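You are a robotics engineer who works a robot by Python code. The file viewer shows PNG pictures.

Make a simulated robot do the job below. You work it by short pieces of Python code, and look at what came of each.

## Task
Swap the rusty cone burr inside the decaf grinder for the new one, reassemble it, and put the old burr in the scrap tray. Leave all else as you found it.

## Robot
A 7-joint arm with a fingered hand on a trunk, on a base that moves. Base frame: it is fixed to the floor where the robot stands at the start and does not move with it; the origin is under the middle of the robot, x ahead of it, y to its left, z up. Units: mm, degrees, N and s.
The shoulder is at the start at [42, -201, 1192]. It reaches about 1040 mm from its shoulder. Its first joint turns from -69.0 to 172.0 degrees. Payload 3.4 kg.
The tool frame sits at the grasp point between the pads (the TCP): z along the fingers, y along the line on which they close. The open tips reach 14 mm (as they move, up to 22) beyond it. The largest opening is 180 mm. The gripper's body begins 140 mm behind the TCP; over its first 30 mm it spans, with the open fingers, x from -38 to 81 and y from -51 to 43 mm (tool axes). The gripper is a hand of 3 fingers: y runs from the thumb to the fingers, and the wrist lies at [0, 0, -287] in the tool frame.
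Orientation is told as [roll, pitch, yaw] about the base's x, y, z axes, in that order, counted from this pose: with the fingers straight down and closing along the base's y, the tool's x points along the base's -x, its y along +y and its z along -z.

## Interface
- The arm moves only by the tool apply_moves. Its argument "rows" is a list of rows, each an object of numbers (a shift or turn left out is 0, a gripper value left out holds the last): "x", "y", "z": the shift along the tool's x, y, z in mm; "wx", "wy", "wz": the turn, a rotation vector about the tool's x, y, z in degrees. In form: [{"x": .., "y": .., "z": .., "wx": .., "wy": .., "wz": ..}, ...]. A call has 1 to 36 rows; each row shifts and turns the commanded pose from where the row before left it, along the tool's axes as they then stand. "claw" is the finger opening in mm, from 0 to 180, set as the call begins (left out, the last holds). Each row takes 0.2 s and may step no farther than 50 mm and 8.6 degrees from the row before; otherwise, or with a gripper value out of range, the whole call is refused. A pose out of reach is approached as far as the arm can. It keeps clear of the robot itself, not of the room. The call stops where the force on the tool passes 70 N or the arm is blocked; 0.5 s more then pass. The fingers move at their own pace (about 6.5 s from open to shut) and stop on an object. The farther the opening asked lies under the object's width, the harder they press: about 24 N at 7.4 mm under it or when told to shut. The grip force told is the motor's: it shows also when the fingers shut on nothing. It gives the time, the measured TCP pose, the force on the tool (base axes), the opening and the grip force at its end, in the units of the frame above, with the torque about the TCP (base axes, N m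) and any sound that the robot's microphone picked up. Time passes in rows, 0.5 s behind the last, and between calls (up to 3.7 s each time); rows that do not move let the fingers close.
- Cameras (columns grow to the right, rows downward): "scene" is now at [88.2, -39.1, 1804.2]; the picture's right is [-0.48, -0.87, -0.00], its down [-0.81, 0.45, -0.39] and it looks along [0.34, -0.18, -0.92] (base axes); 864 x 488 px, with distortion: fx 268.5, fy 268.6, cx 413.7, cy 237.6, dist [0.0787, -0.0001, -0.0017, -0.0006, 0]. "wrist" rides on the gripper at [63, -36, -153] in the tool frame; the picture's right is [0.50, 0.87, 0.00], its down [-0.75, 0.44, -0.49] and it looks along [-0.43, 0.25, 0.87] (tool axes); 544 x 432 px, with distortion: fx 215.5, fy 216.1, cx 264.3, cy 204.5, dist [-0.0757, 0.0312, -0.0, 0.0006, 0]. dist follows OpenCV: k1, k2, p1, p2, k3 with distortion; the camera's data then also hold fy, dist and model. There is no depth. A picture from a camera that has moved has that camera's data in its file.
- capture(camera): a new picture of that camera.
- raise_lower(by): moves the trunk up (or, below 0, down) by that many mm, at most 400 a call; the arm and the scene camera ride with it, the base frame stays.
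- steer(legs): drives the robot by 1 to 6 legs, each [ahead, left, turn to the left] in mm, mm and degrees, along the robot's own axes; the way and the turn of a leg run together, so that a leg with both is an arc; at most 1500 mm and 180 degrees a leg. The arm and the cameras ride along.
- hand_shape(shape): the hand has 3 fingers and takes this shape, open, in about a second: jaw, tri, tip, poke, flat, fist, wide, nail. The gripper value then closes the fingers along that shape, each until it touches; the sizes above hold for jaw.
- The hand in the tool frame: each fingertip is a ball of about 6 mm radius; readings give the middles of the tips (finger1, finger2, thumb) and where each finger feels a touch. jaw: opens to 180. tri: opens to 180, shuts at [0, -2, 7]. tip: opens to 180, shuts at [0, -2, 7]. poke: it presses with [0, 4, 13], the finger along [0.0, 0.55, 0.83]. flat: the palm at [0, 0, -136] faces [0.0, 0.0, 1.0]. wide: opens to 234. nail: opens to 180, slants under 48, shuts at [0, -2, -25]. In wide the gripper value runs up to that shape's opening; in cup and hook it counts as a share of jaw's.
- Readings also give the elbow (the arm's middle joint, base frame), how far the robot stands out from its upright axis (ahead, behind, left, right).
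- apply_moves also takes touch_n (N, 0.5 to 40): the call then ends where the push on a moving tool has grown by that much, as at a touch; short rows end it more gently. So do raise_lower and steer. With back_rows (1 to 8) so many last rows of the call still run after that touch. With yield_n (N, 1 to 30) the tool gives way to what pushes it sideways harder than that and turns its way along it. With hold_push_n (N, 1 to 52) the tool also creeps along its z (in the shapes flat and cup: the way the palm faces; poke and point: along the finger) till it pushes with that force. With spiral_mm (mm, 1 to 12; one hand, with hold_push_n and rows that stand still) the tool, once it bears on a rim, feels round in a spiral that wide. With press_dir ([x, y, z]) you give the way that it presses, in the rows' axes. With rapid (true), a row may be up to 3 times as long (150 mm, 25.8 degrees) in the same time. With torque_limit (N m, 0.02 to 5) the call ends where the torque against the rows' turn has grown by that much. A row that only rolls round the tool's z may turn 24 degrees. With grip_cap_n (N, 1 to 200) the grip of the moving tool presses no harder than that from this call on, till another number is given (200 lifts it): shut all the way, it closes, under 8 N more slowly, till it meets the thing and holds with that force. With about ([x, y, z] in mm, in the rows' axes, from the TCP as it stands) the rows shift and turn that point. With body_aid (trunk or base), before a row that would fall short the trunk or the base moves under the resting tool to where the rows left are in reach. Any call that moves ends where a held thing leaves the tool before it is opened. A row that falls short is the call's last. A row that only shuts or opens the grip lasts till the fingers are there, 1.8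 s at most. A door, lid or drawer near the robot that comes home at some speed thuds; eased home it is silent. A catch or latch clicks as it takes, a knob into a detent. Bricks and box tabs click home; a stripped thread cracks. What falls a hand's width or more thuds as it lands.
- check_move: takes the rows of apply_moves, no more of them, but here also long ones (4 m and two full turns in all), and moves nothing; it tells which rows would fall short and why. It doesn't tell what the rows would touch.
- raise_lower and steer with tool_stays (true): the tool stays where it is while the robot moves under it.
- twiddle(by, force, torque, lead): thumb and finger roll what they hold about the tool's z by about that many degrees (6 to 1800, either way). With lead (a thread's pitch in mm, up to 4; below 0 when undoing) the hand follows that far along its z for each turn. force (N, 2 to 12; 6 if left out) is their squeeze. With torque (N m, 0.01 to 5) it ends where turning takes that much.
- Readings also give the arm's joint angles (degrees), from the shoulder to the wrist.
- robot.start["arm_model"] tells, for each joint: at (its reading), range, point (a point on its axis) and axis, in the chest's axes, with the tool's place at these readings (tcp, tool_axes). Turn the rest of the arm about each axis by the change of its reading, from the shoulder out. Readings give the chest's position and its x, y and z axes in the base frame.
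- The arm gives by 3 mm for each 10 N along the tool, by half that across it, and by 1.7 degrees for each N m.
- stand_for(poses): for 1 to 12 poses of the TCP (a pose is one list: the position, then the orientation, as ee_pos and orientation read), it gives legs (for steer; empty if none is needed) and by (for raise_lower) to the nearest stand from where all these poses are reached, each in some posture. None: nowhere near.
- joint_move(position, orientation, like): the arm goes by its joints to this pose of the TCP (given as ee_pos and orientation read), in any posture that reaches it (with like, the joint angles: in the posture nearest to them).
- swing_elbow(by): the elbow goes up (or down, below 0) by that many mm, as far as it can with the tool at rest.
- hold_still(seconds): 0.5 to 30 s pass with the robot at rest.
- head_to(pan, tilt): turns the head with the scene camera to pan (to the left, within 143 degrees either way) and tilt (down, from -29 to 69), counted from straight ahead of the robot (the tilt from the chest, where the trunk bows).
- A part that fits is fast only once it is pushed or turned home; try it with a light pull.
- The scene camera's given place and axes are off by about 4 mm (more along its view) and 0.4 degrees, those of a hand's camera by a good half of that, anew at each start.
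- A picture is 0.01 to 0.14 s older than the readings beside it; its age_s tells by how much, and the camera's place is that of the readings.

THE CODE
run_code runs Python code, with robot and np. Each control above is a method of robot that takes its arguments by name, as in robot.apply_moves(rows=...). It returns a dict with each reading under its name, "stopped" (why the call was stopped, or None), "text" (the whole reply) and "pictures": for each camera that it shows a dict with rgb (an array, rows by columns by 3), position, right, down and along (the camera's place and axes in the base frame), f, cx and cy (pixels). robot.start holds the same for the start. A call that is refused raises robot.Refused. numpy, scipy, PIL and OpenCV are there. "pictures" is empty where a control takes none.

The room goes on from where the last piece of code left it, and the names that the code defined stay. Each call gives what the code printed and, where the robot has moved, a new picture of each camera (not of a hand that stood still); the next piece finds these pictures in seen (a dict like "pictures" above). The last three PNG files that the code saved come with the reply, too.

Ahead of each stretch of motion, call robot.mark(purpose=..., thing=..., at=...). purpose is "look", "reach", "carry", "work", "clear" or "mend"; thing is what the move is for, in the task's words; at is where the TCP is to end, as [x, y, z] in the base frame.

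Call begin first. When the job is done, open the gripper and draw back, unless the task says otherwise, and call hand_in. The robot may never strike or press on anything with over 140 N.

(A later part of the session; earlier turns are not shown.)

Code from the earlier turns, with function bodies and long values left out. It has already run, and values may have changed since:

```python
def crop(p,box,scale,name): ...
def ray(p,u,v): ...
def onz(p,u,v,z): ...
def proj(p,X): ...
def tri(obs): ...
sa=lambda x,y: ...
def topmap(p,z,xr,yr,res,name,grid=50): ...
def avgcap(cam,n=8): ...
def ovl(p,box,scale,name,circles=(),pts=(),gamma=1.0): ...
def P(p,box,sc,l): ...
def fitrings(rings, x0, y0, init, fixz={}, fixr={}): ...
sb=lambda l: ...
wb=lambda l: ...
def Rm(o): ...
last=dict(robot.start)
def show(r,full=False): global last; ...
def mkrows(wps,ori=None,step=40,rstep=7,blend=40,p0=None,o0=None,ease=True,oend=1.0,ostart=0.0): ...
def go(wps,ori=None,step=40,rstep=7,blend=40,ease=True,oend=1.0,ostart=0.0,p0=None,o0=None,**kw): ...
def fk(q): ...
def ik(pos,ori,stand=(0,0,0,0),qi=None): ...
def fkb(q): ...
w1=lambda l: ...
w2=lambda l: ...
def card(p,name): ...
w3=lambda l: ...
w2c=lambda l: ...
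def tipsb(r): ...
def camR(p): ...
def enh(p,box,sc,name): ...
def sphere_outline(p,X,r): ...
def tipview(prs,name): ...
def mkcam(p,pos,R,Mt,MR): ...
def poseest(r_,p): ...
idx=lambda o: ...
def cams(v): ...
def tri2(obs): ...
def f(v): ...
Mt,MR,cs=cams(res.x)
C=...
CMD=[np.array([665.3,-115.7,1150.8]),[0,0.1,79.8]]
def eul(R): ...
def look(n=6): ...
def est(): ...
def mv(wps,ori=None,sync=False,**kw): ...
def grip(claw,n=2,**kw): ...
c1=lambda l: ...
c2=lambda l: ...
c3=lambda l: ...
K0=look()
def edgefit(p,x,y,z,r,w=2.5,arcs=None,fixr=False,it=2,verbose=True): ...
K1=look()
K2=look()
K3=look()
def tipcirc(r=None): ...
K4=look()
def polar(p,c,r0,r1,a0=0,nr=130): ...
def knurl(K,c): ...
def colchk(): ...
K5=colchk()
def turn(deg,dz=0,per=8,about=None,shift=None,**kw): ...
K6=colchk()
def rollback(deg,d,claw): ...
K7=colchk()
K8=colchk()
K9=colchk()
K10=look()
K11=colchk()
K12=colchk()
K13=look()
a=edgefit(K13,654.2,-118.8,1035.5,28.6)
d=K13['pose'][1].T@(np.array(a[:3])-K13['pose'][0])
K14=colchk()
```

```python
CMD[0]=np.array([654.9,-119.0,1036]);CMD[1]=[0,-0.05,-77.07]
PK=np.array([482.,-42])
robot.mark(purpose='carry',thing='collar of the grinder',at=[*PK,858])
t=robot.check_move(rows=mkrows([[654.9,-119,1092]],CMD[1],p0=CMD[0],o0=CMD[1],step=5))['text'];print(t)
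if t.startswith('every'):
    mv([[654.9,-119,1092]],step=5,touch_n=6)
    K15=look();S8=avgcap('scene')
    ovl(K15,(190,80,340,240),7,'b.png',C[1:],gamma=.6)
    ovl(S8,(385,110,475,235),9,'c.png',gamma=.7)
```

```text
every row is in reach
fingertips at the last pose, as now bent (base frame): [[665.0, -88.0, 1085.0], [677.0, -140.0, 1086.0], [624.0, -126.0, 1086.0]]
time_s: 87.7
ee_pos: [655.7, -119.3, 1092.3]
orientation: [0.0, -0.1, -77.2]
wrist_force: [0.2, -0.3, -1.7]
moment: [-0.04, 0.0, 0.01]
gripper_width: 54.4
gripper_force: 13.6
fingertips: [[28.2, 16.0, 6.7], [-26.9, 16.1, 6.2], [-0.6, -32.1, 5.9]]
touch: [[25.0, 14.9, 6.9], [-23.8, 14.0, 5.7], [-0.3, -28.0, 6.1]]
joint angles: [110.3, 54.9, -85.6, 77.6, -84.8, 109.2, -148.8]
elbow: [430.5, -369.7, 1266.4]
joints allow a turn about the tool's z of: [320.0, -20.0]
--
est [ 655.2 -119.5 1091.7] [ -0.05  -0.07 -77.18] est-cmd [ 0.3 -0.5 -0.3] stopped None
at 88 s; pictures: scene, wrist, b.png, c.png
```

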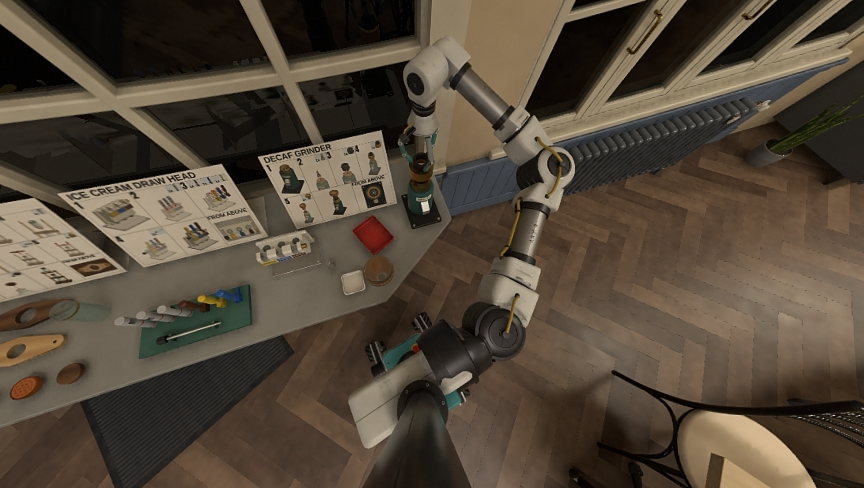

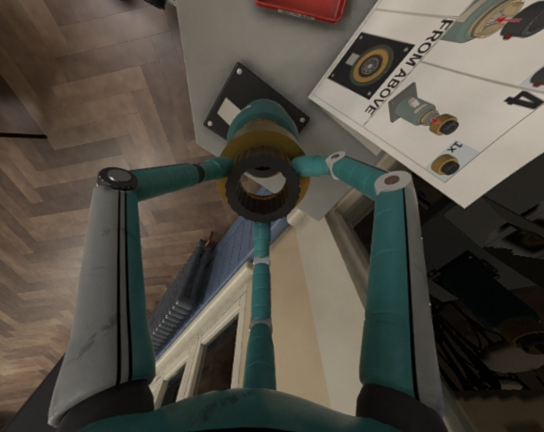

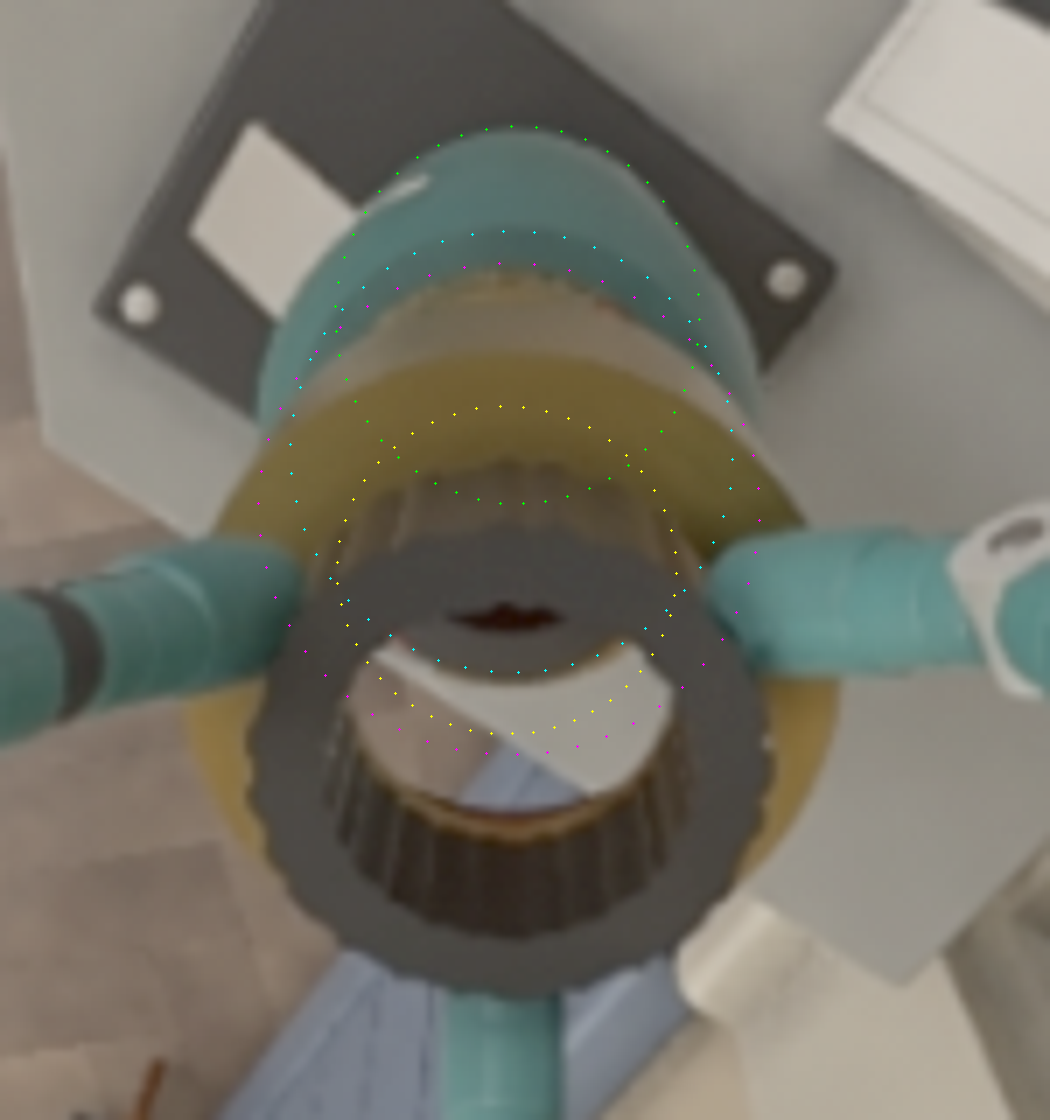

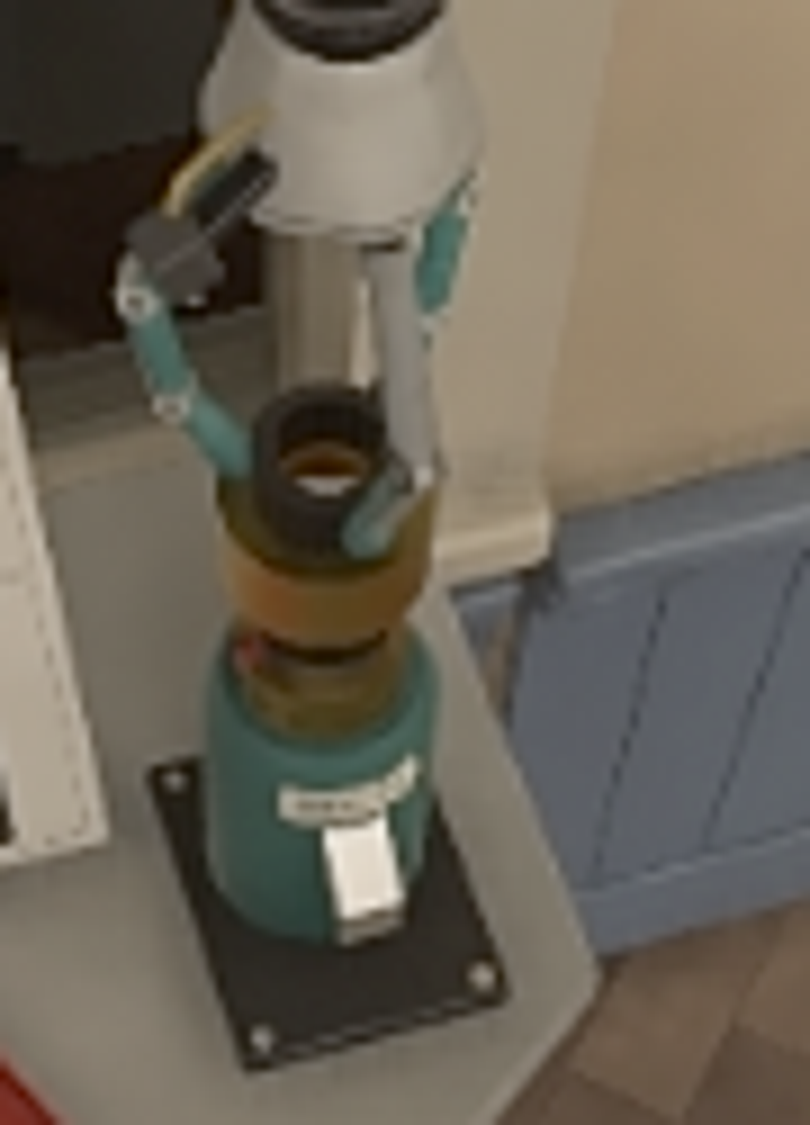

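```python
wp=[[520,-60,1092],[*PK,980],[*PK,878]]
t=robot.check_move(rows=mkrows(wp,[0,0,180],p0=CMD[0],o0=CMD[1],blend=60,oend=.85))['text'];print(t)
if t.startswith('every'):
    mv(wp,[0,0,180],step=28,blend=60,oend=.85)
    mv([[*PK,840]],step=3,touch_n=2,ease=False)
    K16=look()
    ovl(K16,(130,30,400,290),4.5,'a.png',gamma=.7)
```

```text
every row is in reach
fingertips at the last pose, as now bent (base frame): [[510.0, -58.0, 871.0], [455.0, -58.0, 872.0], [482.0, -10.0, 872.0]]
time_s: 92.2
ee_pos: [481.4, -42.1, 877.9]
orientation: [-0.5, -0.1, 179.9]
wrist_force: [0.8, 0.8, -1.8]
moment: [-0.04, 0.02, -0.05]
gripper_width: 53.6
gripper_force: 14.5
fingertips: [[28.2, 16.0, 6.7], [-27.7, 15.1, 6.2], [-0.6, -32.1, 5.9]]
touch: [[25.2, 14.8, 6.9], [-24.1, 12.3, 5.3], [0.6, -27.1, 5.6]]
joint angles: [97.3, 59.1, -98.0, 115.3, -90.9, 84.3, -13.6]
elbow: [425.1, -388.5, 1204.7]
joints allow a turn about the tool's z of: [180.0, -150.0]
--
est [481.7 -42.3 877.7] [ -0.46  -0.1  179.96] est-cmd [-0.3 -0.3 -0.3] stopped None
time_s: 94.6
ee_pos: [482.1, -42.5, 858.2]
orientation: [-0.3, 0.1, -180.0]
wrist_force: [0.3, 0.5, -2.0]
moment: [0.0, -0.01, 0.0]
gripper_width: 54.2
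gripper_force: 14.3
fingertips: [[28.2, 16.0, 6.7], [-27.4, 16.9, 5.9], [-0.2, -31.5, 5.6]]
touch: [[25.2, 15.1, 6.5], [-24.0, 14.2, 5.6], [-0.8, -28.4, 5.5]]
joint angles: [95.2, 58.8, -98.6, 114.9, -92.9, 82.6, -13.6]
elbow: [428.3, -393.0, 1197.4]
joints allow a turn about the tool's z of: [180.0, -150.0]
stopped in row 9: the force on the tool changed by as much as was asked; the commanded pose now lies on the row's line, as far along as the tool got
--
est [482.3 -42.1 857. ] [ -0.28   0.   179.96] est-cmd [ 0.3 -0.1 17. ] stopped stopped in row 9: the force on the tool changed by as much as was asked; the commanded pose now lies on the row's line, as far along as the tool got
at 95 s; pictures: scene, wrist, a.png
```

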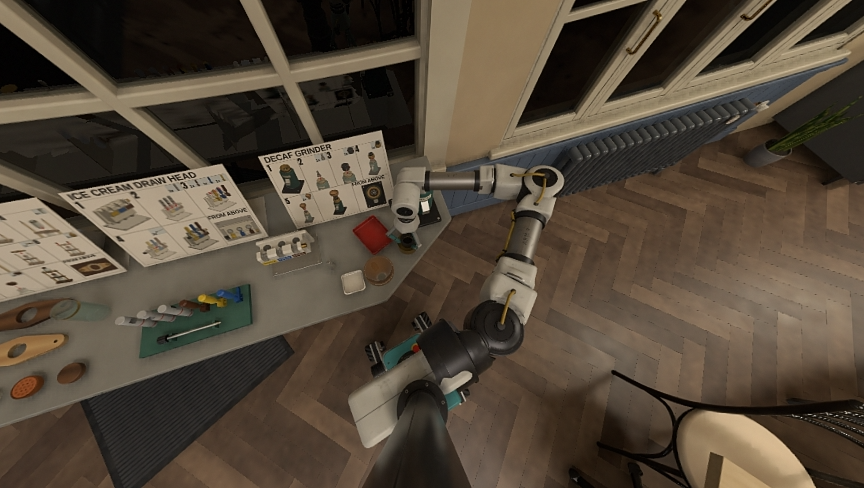

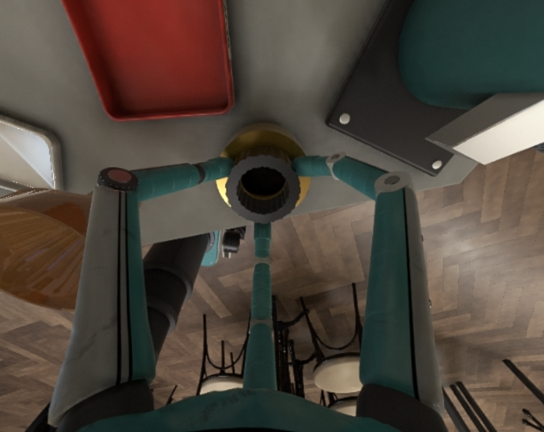

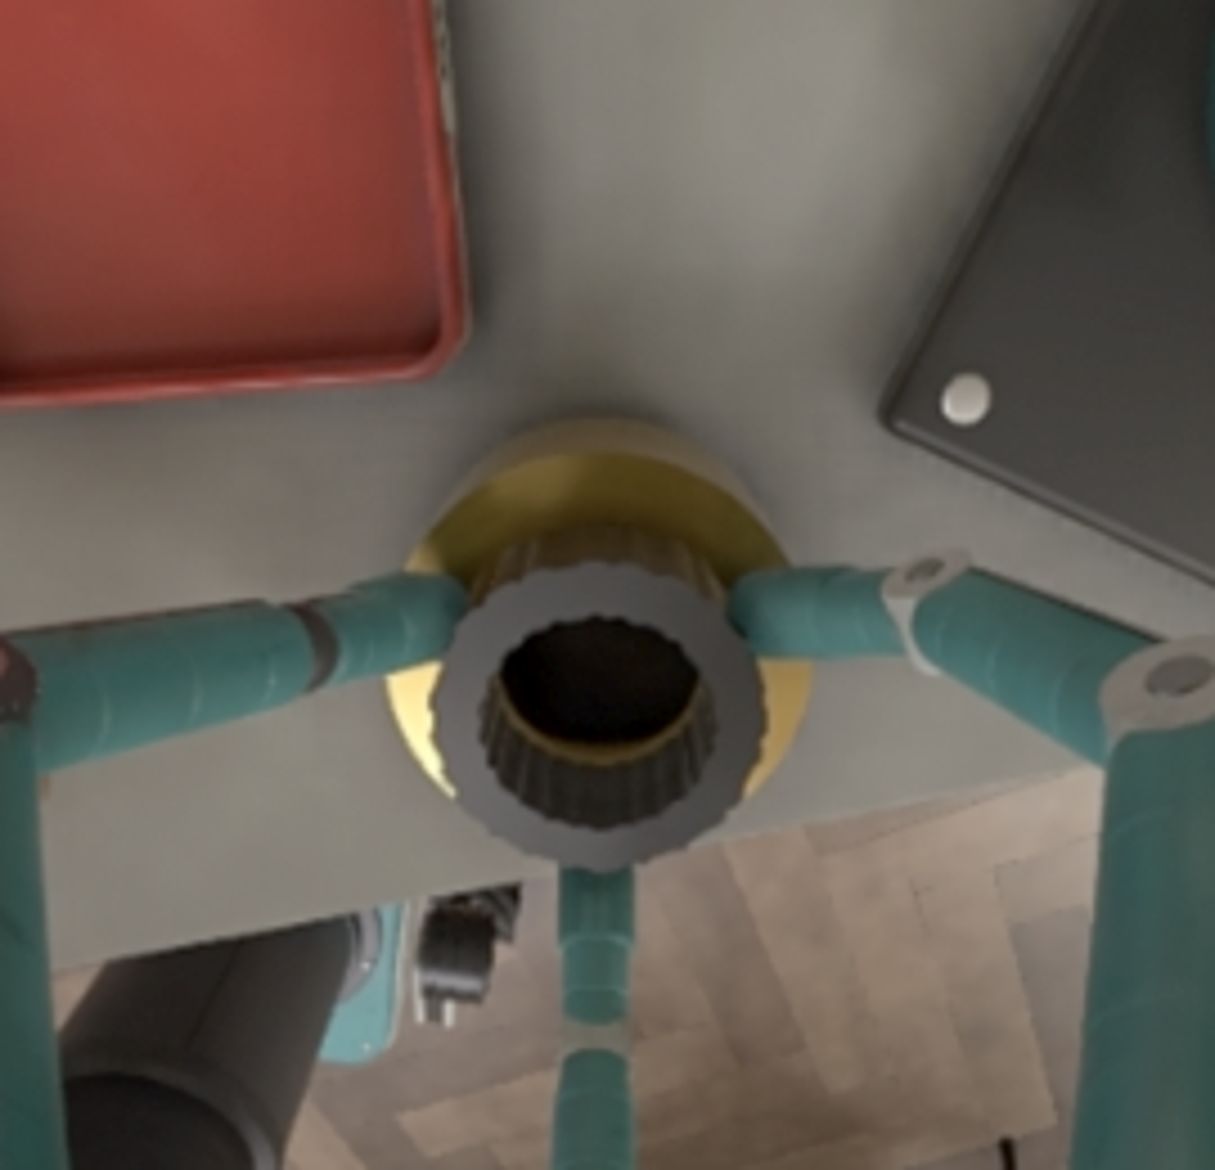

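```python
CMD[0]=np.array([482.1,-42.1,857.3]);CMD[1]=[-.25,-.03,179.97];KP=(CMD[0].copy(),list(CMD[1]))
robot.mark(purpose='clear',thing='collar of the grinder',at=[482,-42,900])
show(robot.apply_moves(rows=[{'z':0.5},{}],claw=74));CMD[0][2]-=.5
K17=look()
robot.mark(purpose='reach',thing='ring burr',at=[654.5,-118.8,1002])
G=np.array([654.5,-118.8])
mv([[482,-42,1050],[*G,1050]],[0,0,80],step=28,blend=70,ostart=.12)
B0=look();S9=avgcap('scene')
ovl(B0,(200,85,330,215),9.5,'a.png',gamma=.6)
ovl(S9,(395,155,450,235),14,'c.png',gamma=.7)
```

```text
time_s: 95.9
ee_pos: [482.1, -42.9, 857.8]
orientation: [0.0, -0.2, -179.9]
wrist_force: [0.5, -0.1, 0.2]
moment: [-0.03, 0.04, 0.02]
gripper_width: 73.4
gripper_force: 0.0
fingertips: [[37.0, 22.0, 6.5], [-37.2, 21.6, 7.3], [-0.3, -42.4, 7.5]]
joint angles: [95.2, 58.5, -98.7, 114.7, -92.9, 83.0, -13.5]
elbow: [428.8, -388.6, 1194.5]
joints allow a turn about the tool's z of: [180.0, -150.0]
--
time_s: 100.2
ee_pos: [655.3, -116.4, 1050.0]
orientation: [0.0, 0.6, 80.3]
wrist_force: [0.0, 0.6, -0.2]
moment: [-0.04, 0.0, 0.02]
gripper_width: 73.4
gripper_force: 0.1
fingertips: [[37.0, 22.0, 6.5], [-37.2, 21.6, 7.3], [-0.3, -42.4, 7.5]]
joint angles: [111.2, 56.2, -94.0, 80.4, -82.8, 102.2, 54.5]
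elbow: [428.5, -378.8, 1265.1]
joints allow a turn about the tool's z of: [120.0, -220.0]
--
est [ 655.1 -117.5 1050.1] [ 0.02  0.49 80.32] est-cmd [0.6 1.3 0.1] stopped None
at 100 s; pictures: scene, wrist, a.png, c.png
```

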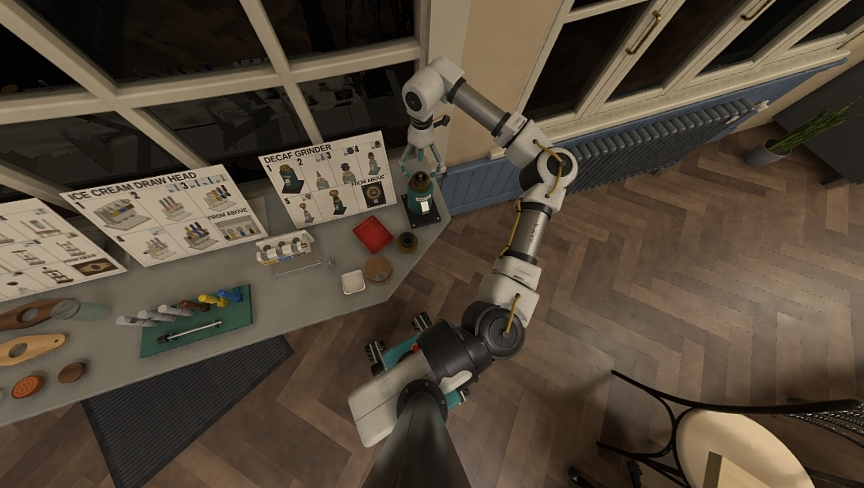

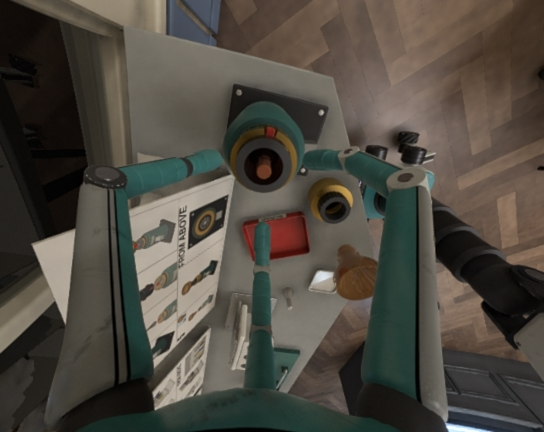

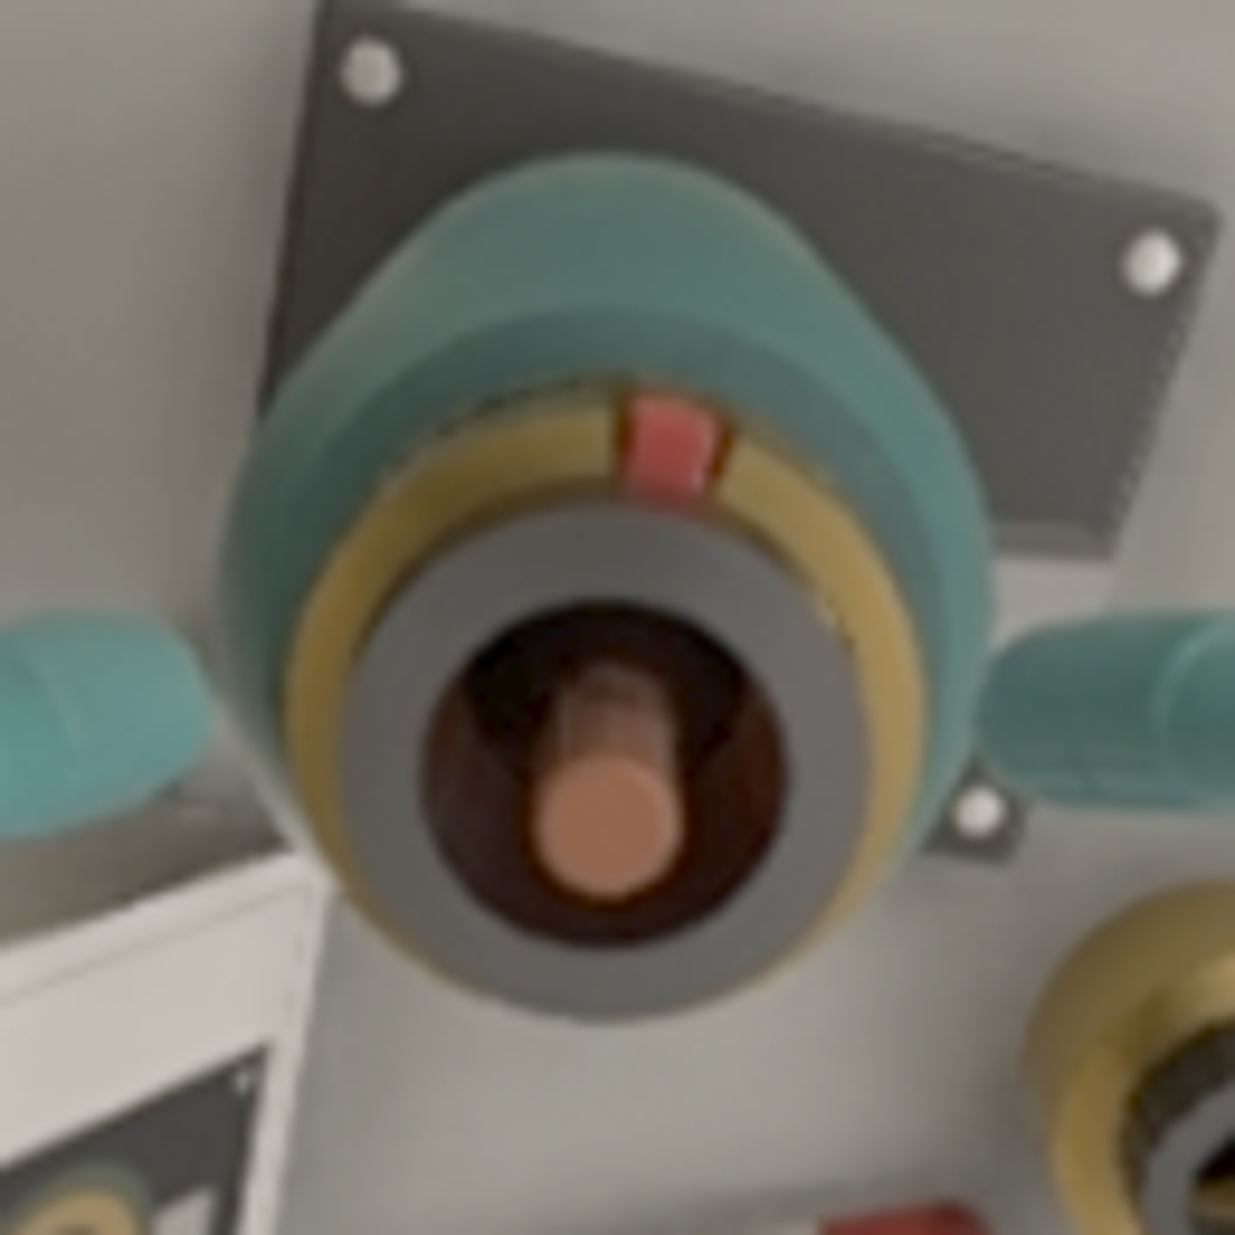

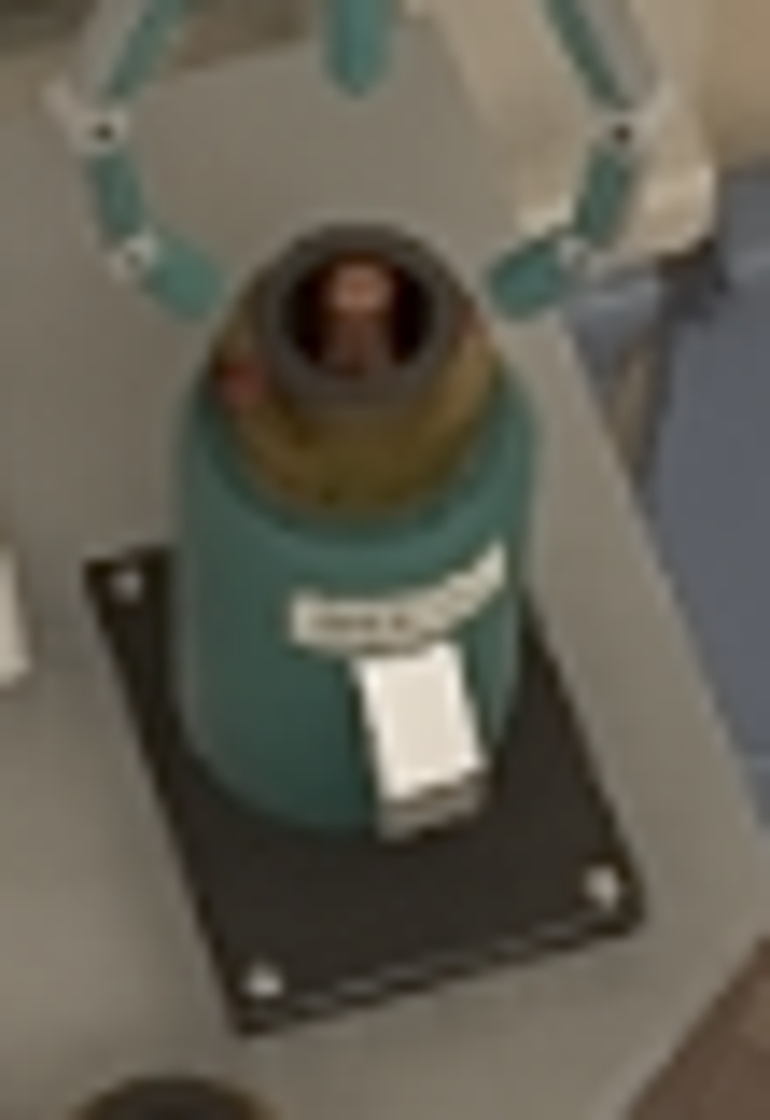

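```python
def zfit(p,z,r,G,arcs=None,w=2.5):
    x,y=G
    for _ in range(3):
        x,y,z,r=edgefit(p,x,y,z,r,arcs=arcs,w=w,verbose=False);w=min(w,1.8)
        o=p['position'];v=np.array([x,y,z])-o;k=((G-o[:2])@v[:2])/(v[:2]@v[:2]);X=o+k*v;x,y,z=X;r*=k
    print('zfit',np.round([x,y,z,r],2));return (x,y,z,r)
print(B0['pose'][0])
cc=[zfit(B0,1000,27.5,G),zfit(B0,1000,18.7,G),zfit(B0,1014,7,G,arcs=[(-10,230)]),zfit(B0,982,35,G,arcs=[(-50,60),(160,255)]),zfit(B0,962,44,G,arcs=[(230,350)])]
ovl(B0,(200,85,330,215),9.5,'a.png',cc,gamma=.6)
for K in (K0,K1,K4,K5,K6,K7,K8,K11): zfit(K,1014,6.9,G,w=1.8)
for K in (K0,K1,K2,K3,K4,K5,K6,K7,K8,K9,K11,K12,K14): zfit(K,K['pose'][0][2]+5 if K is not K0 else 1030,19.9,G,w=2)
```

```text
[ 655.06218143 -117.48384756 1050.08914841]
zfit [ 654.62 -118.76 1002.78   27.77]
zfit [ 654.59 -118.77 1002.81   18.77]
zfit [ 654.1  -118.95 1015.78    7.01]
zfit [ 654.6  -118.76  987.86   34.76]
zfit [ 654.58 -118.77  962.43   41.21]
zfit [ 654.36 -118.84 1014.71    6.79]
zfit [ 654.81 -118.69 1016.71    6.58]
zfit [ 654.61 -118.6  1016.61    6.85]
zfit [ 654.4  -118.62 1017.26    6.59]
zfit [ 654.23 -119.09 1012.19    7.09]
zfit [ 654.57 -119.13 1013.31    7.09]
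zfit [ 654.34 -119.28 1016.75    6.65]
zfit [ 654.16 -119.11 1015.12    6.76]
zfit [ 654.46 -118.81 1032.4    19.57]
zfit [ 654.81 -118.69 1033.38   19.59]
zfit [ 654.76 -118.71 1033.27   19.59]
zfit [ 654.4  -118.83 1032.71   19.58]
zfit [ 654.63 -118.57 1033.25   19.51]
zfit [ 654.56 -118.91 1033.62   19.43]
zfit [ 654.43 -118.88 1031.2    19.85]
zfit [ 654.57 -119.17 1032.     19.89]
zfit [ 654.38 -119.16 1035.13   19.48]
zfit [ 654.33 -118.98 1034.3    19.79]
zfit [ 654.07 -119.18 1035.53   19.64]
zfit [ 654.48 -118.82 1037.46   19.53]
zfit [ 654.94 -118.41 1041.95   19.73]
at 100 s; pictures: a.png
```

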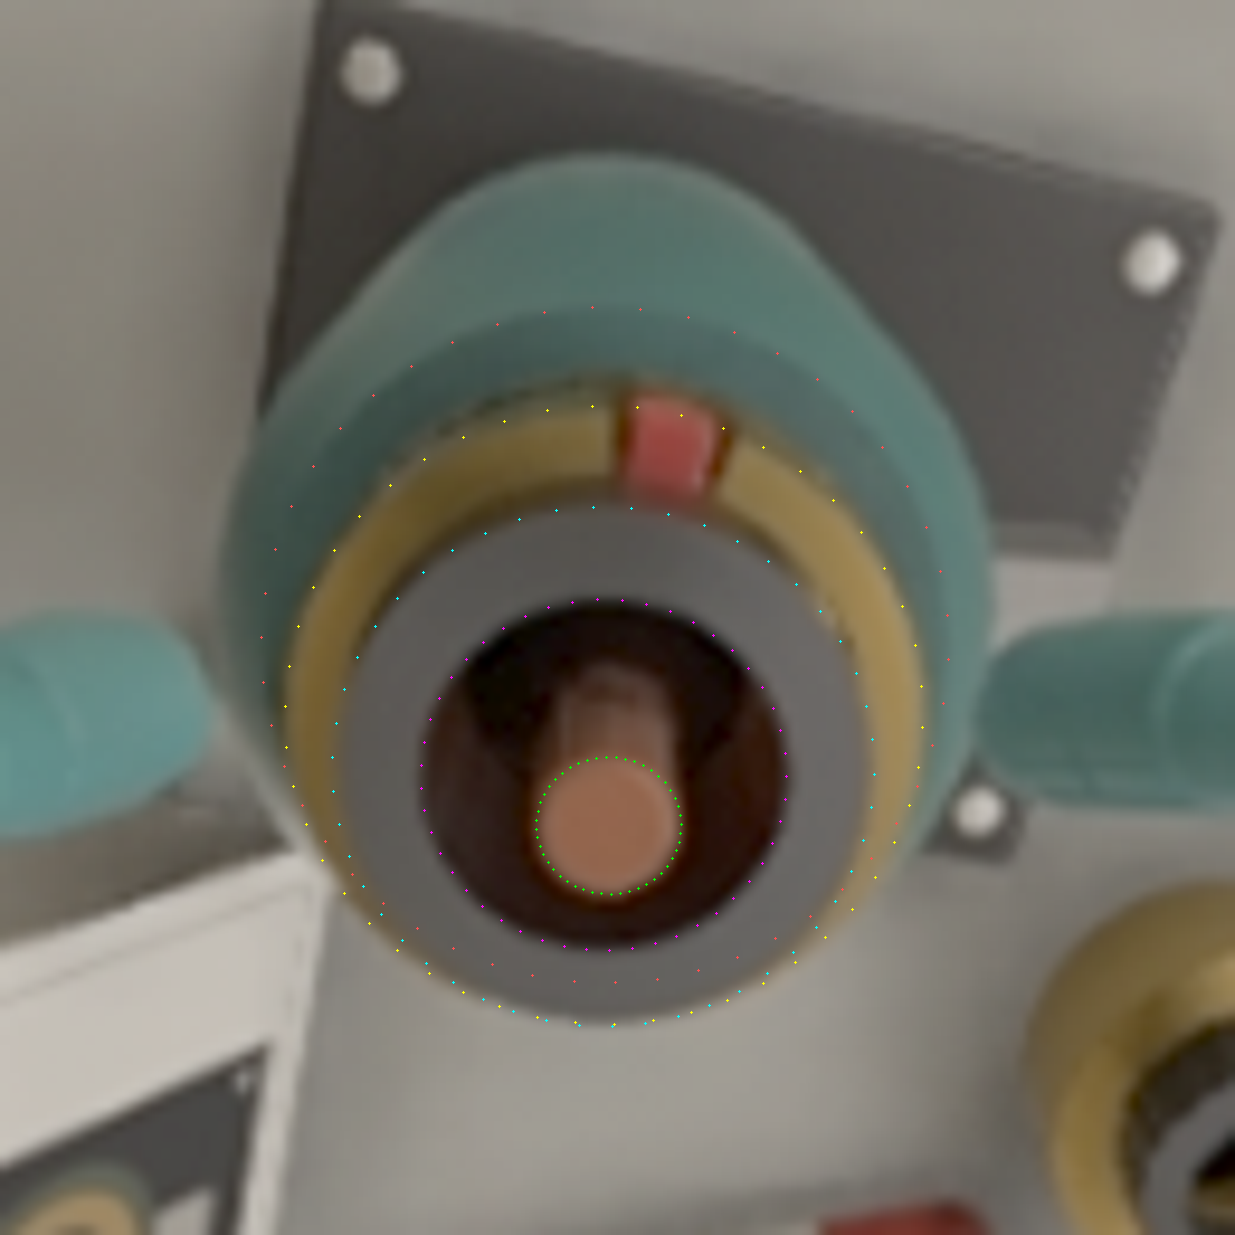

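```python
CMD[0]=np.array([655.0,-117.7,1050.1]);CMD[1]=[0.02,0.42,80.25]
mv([[*G,1025],[*G,1003.5]],[0,0,80],step=6,claw=66,touch_n=3)
B1=look()
cc=[zfit(B1,1002.7,27.8,G),zfit(B1,1002.7,18.7,G),zfit(B1,1015,7,G,arcs=[(-10,230)]),zfit(B1,988,34.8,G,arcs=[(-65,-30),(10,50),(170,210),(250,262)])]
ovl(B1,(190,85,340,235),8,'a.png',cc,gamma=.6)
```

```text
time_s: 102.8
ee_pos: [655.0, -119.0, 1004.0]
orientation: [0.1, 0.0, 80.3]
wrist_force: [-0.6, 0.3, 0.0]
moment: [-0.01, 0.02, -0.02]
gripper_width: 65.7
gripper_force: 0.0
fingertips: [[33.6, 19.8, 7.4], [-34.3, 18.7, 6.7], [-0.9, -39.2, 6.9]]
joint angles: [107.0, 58.1, -94.4, 83.1, -84.2, 97.5, 54.9]
elbow: [422.4, -388.8, 1249.0]
joints allow a turn about the tool's z of: [120.0, -220.0]
--
est [ 654.6 -119.  1003.3] [ 0.07 -0.04 80.28] est-cmd [ 0.1 -0.2 -0.2] stopped None
zfit [ 654.49 -118.8  1000.91   27.85]
zfit [ 654.53 -118.79 1001.32   18.97]
zfit [ 654.23 -118.89 1014.02    7.14]
zfit [ 654.66 -118.75  982.7    36.07]
at 103 s; pictures: scene, wrist, a.png
```

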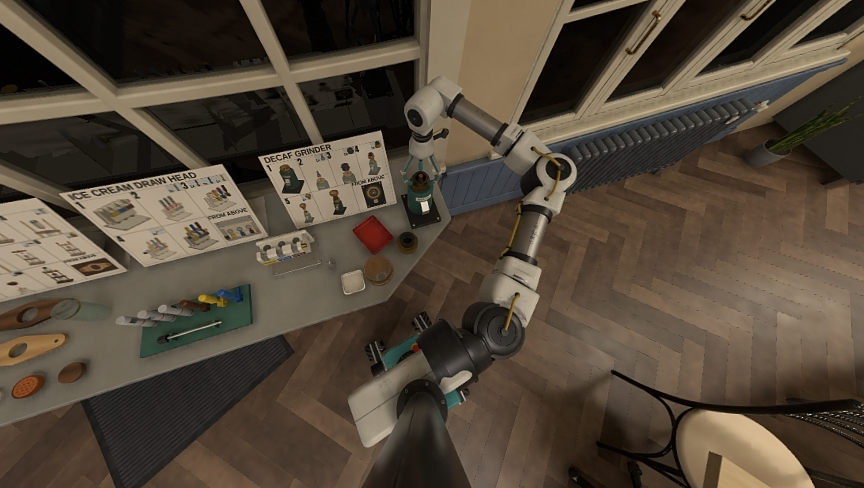

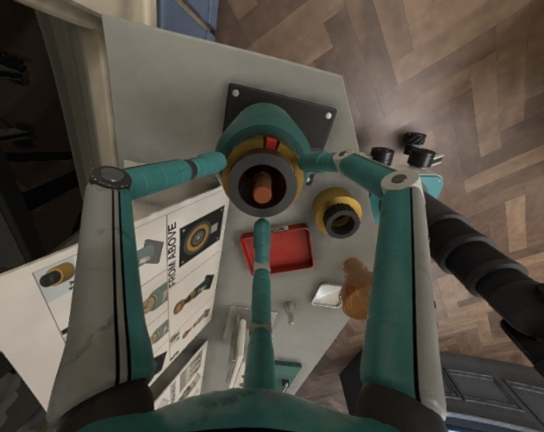

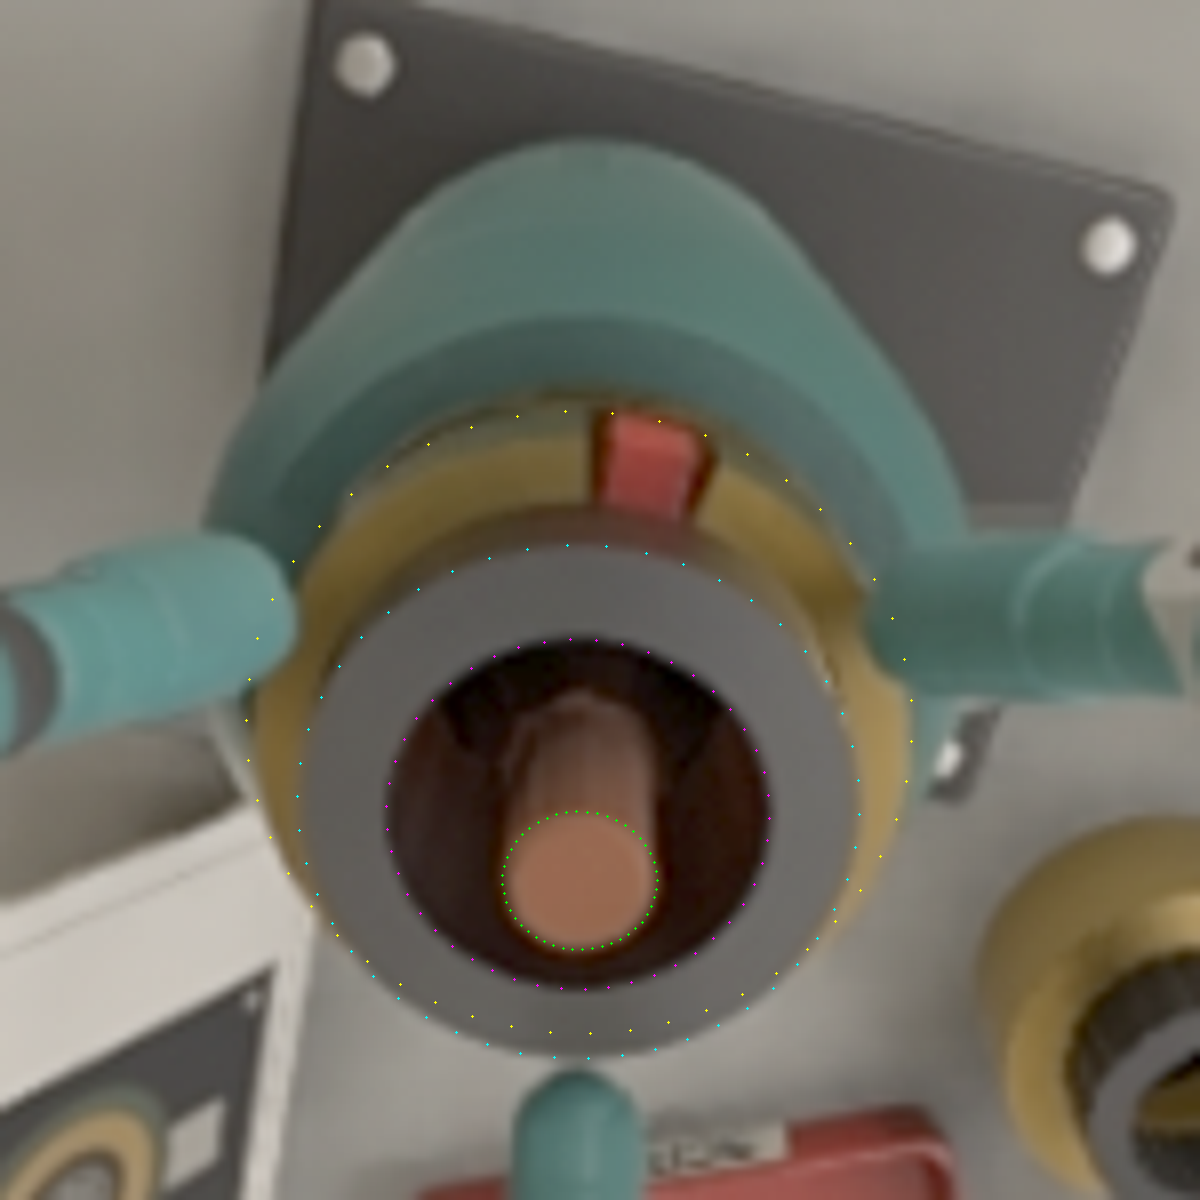

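```python
CMD[1]=[0.04,-0.02,80.2]
show(robot.apply_moves(rows=[{'z':1.5},{},{}],claw=44,grip_cap_n=12));CMD[0][2]-=1.5;print(tipcirc())
B2=look();RP0=(B2['pose'][0].copy(),eul(B2['pose'][1]));print(RP0)
PR=np.array([527.,232])
robot.mark(purpose='carry',thing='ring burr',at=[*PR,838])
mv([[*G,1072]],step=5,touch_n=6)
B3=look();S10=avgcap('scene')
ovl(B2,(190,85,340,235),6,'a.png',gamma=.6)
ovl(B3,(190,85,340,235),6,'b.png',gamma=.6)
ovl(S10,(395,135,450,235),11,'c.png',gamma=.7)
```

```text
time_s: 103.8
ee_pos: [655.6, -118.3, 1001.8]
orientation: [0.1, -0.1, 79.7]
wrist_force: [-0.4, -0.2, 0.1]
mean force: [-0.25, -0.39, 0.17]
moment: [0.02, 0.02, 0.01]
gripper_width: 52.3
gripper_force: 11.3
fingertips: [[26.7, 16.1, 5.7], [-26.5, 15.9, 7.5], [0.3, -31.2, 6.1]]
touch: [[24.1, 14.1, 6.7], [-23.4, 15.0, 7.3], [-1.0, -27.6, 6.6]]
joint angles: [106.9, 58.1, -94.4, 83.0, -84.2, 97.4, 55.4]
elbow: [425.7, -389.1, 1243.6]
joints allow a turn about the tool's z of: [120.0, -220.0]
--
(array([ 0.2, -0.1]), 31.1)
(array([ 655.10346143, -118.4960656 , 1001.33413964]), array([ 0.14559409, -0.06837355, 79.77871178]))
time_s: 107.6
ee_pos: [654.1, -118.2, 1073.3]
orientation: [0.1, -0.1, 79.7]
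wrist_force: [-0.4, 0.3, -3.2]
moment: [0.02, 0.03, -0.02]
gripper_width: 52.3
gripper_force: 12.1
fingertips: [[26.7, 16.1, 5.7], [-26.5, 15.9, 7.5], [0.3, -31.2, 6.1]]
touch: [[24.0, 12.9, 6.2], [-22.7, 13.7, 7.2], [-1.3, -27.9, 5.9]]
joint angles: [112.5, 56.0, -93.0, 79.4, -82.2, 104.1, 54.4]
elbow: [424.4, -375.9, 1277.3]
joints allow a turn about the tool's z of: [120.0, -220.0]
--
est [ 654.5 -119.2 1072.5] [ 0.14 -0.01 79.75] est-cmd [-0.  -0.4  0.5] stopped None
at 108 s; pictures: scene, wrist, a.png, b.png, c.png
```

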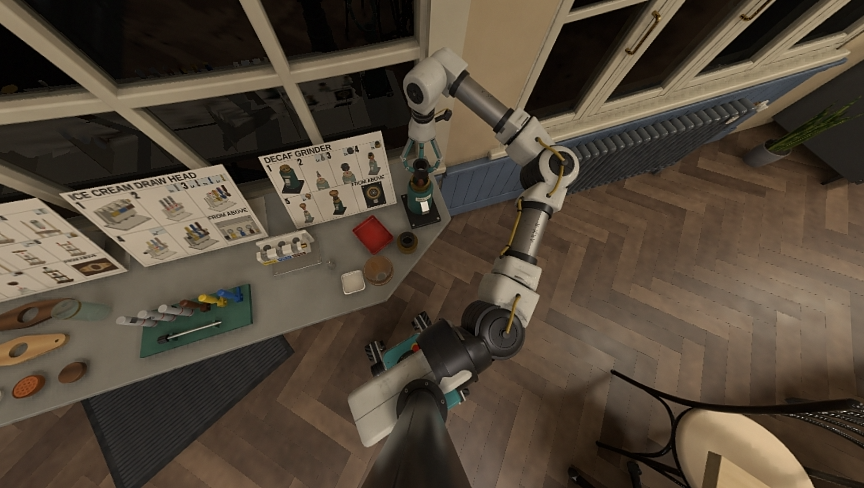

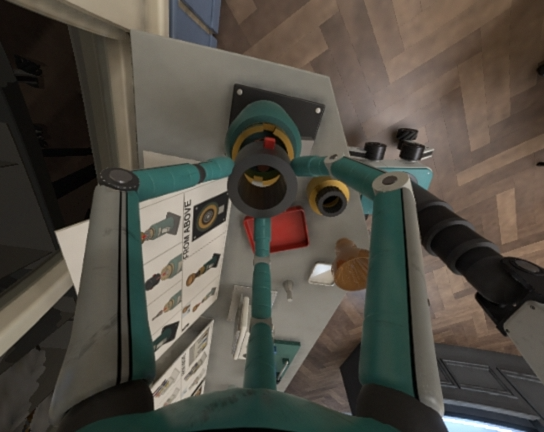

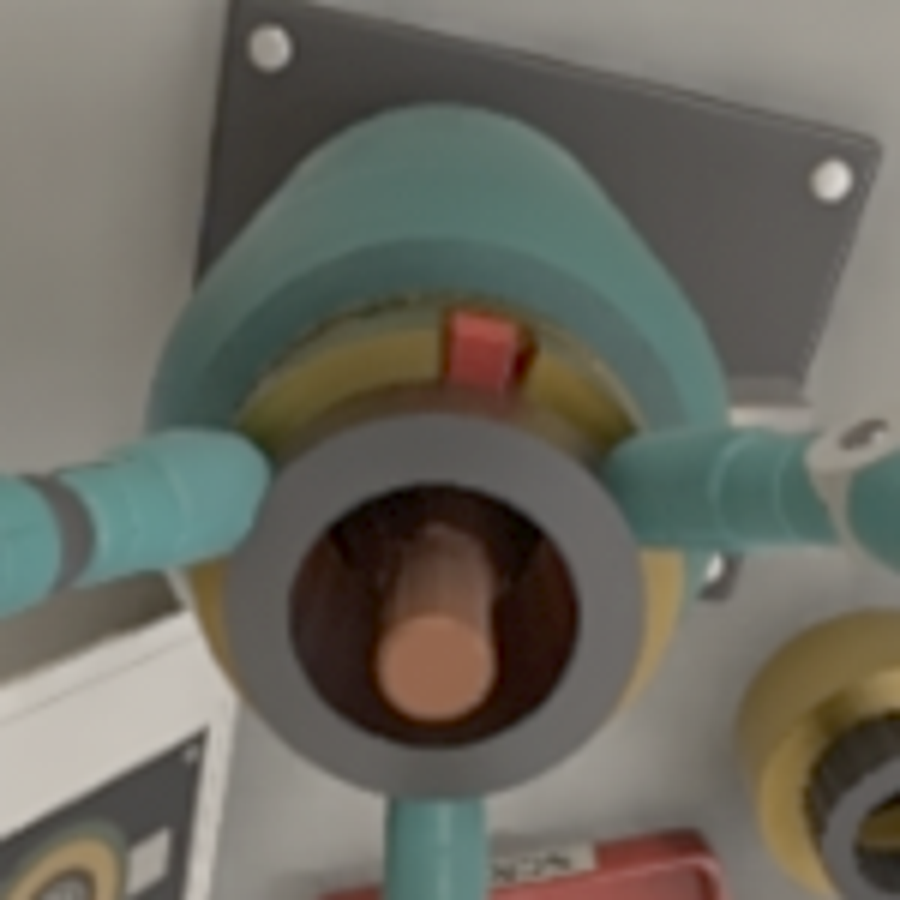

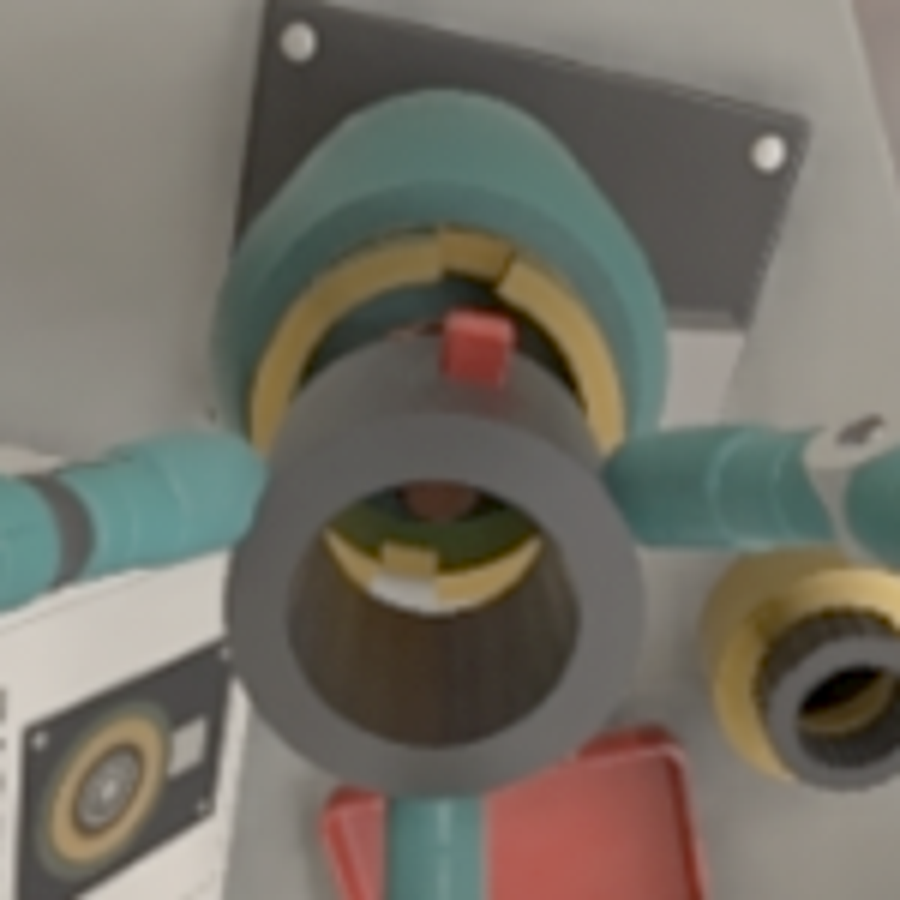

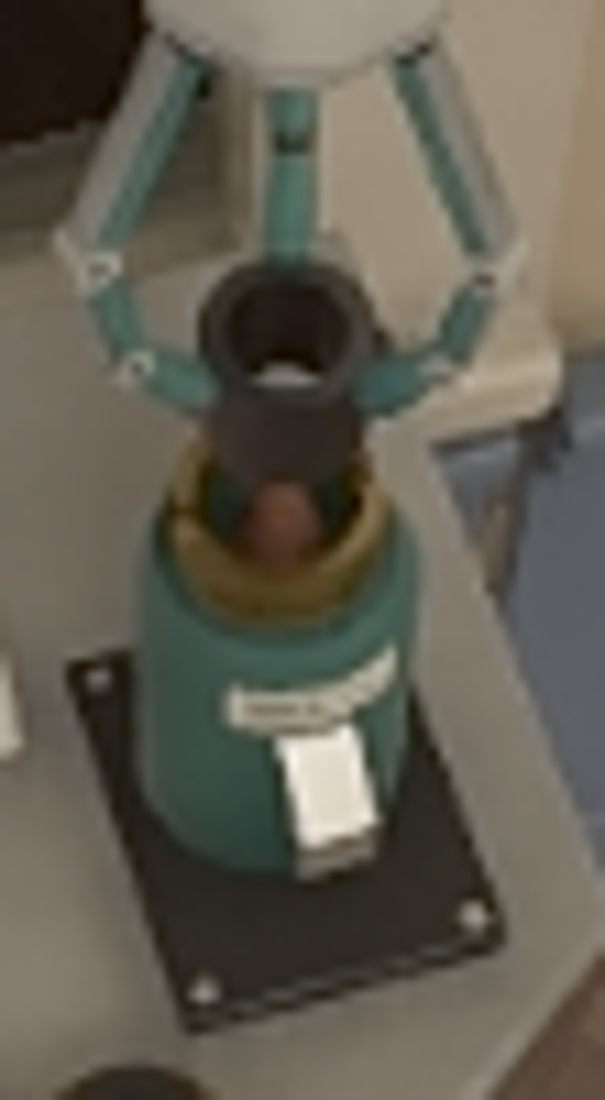

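```python
PR=np.array([502.,200])
zfit(B3,1032,18.9,B3['pose'][0][:2],arcs=[(50,170)],w=3)
kn=[[*(PR+85*np.array([np.cos(a),np.sin(a)])),902] for a in np.radians([110,230,350])]
ovl(cs[2],(220,180,360,350),7,'a.png',[(*PR,797,28),(*PR,837,28)],pts=kn)
ovl(S9,(245,195,420,310),7,'b.png',[(*PR,797,28),(*PR,837,28)],pts=kn)
```

```text
zfit [ 654.69 -119.1  1031.2    17.65]
at 108 s; pictures: a.png, b.png
```

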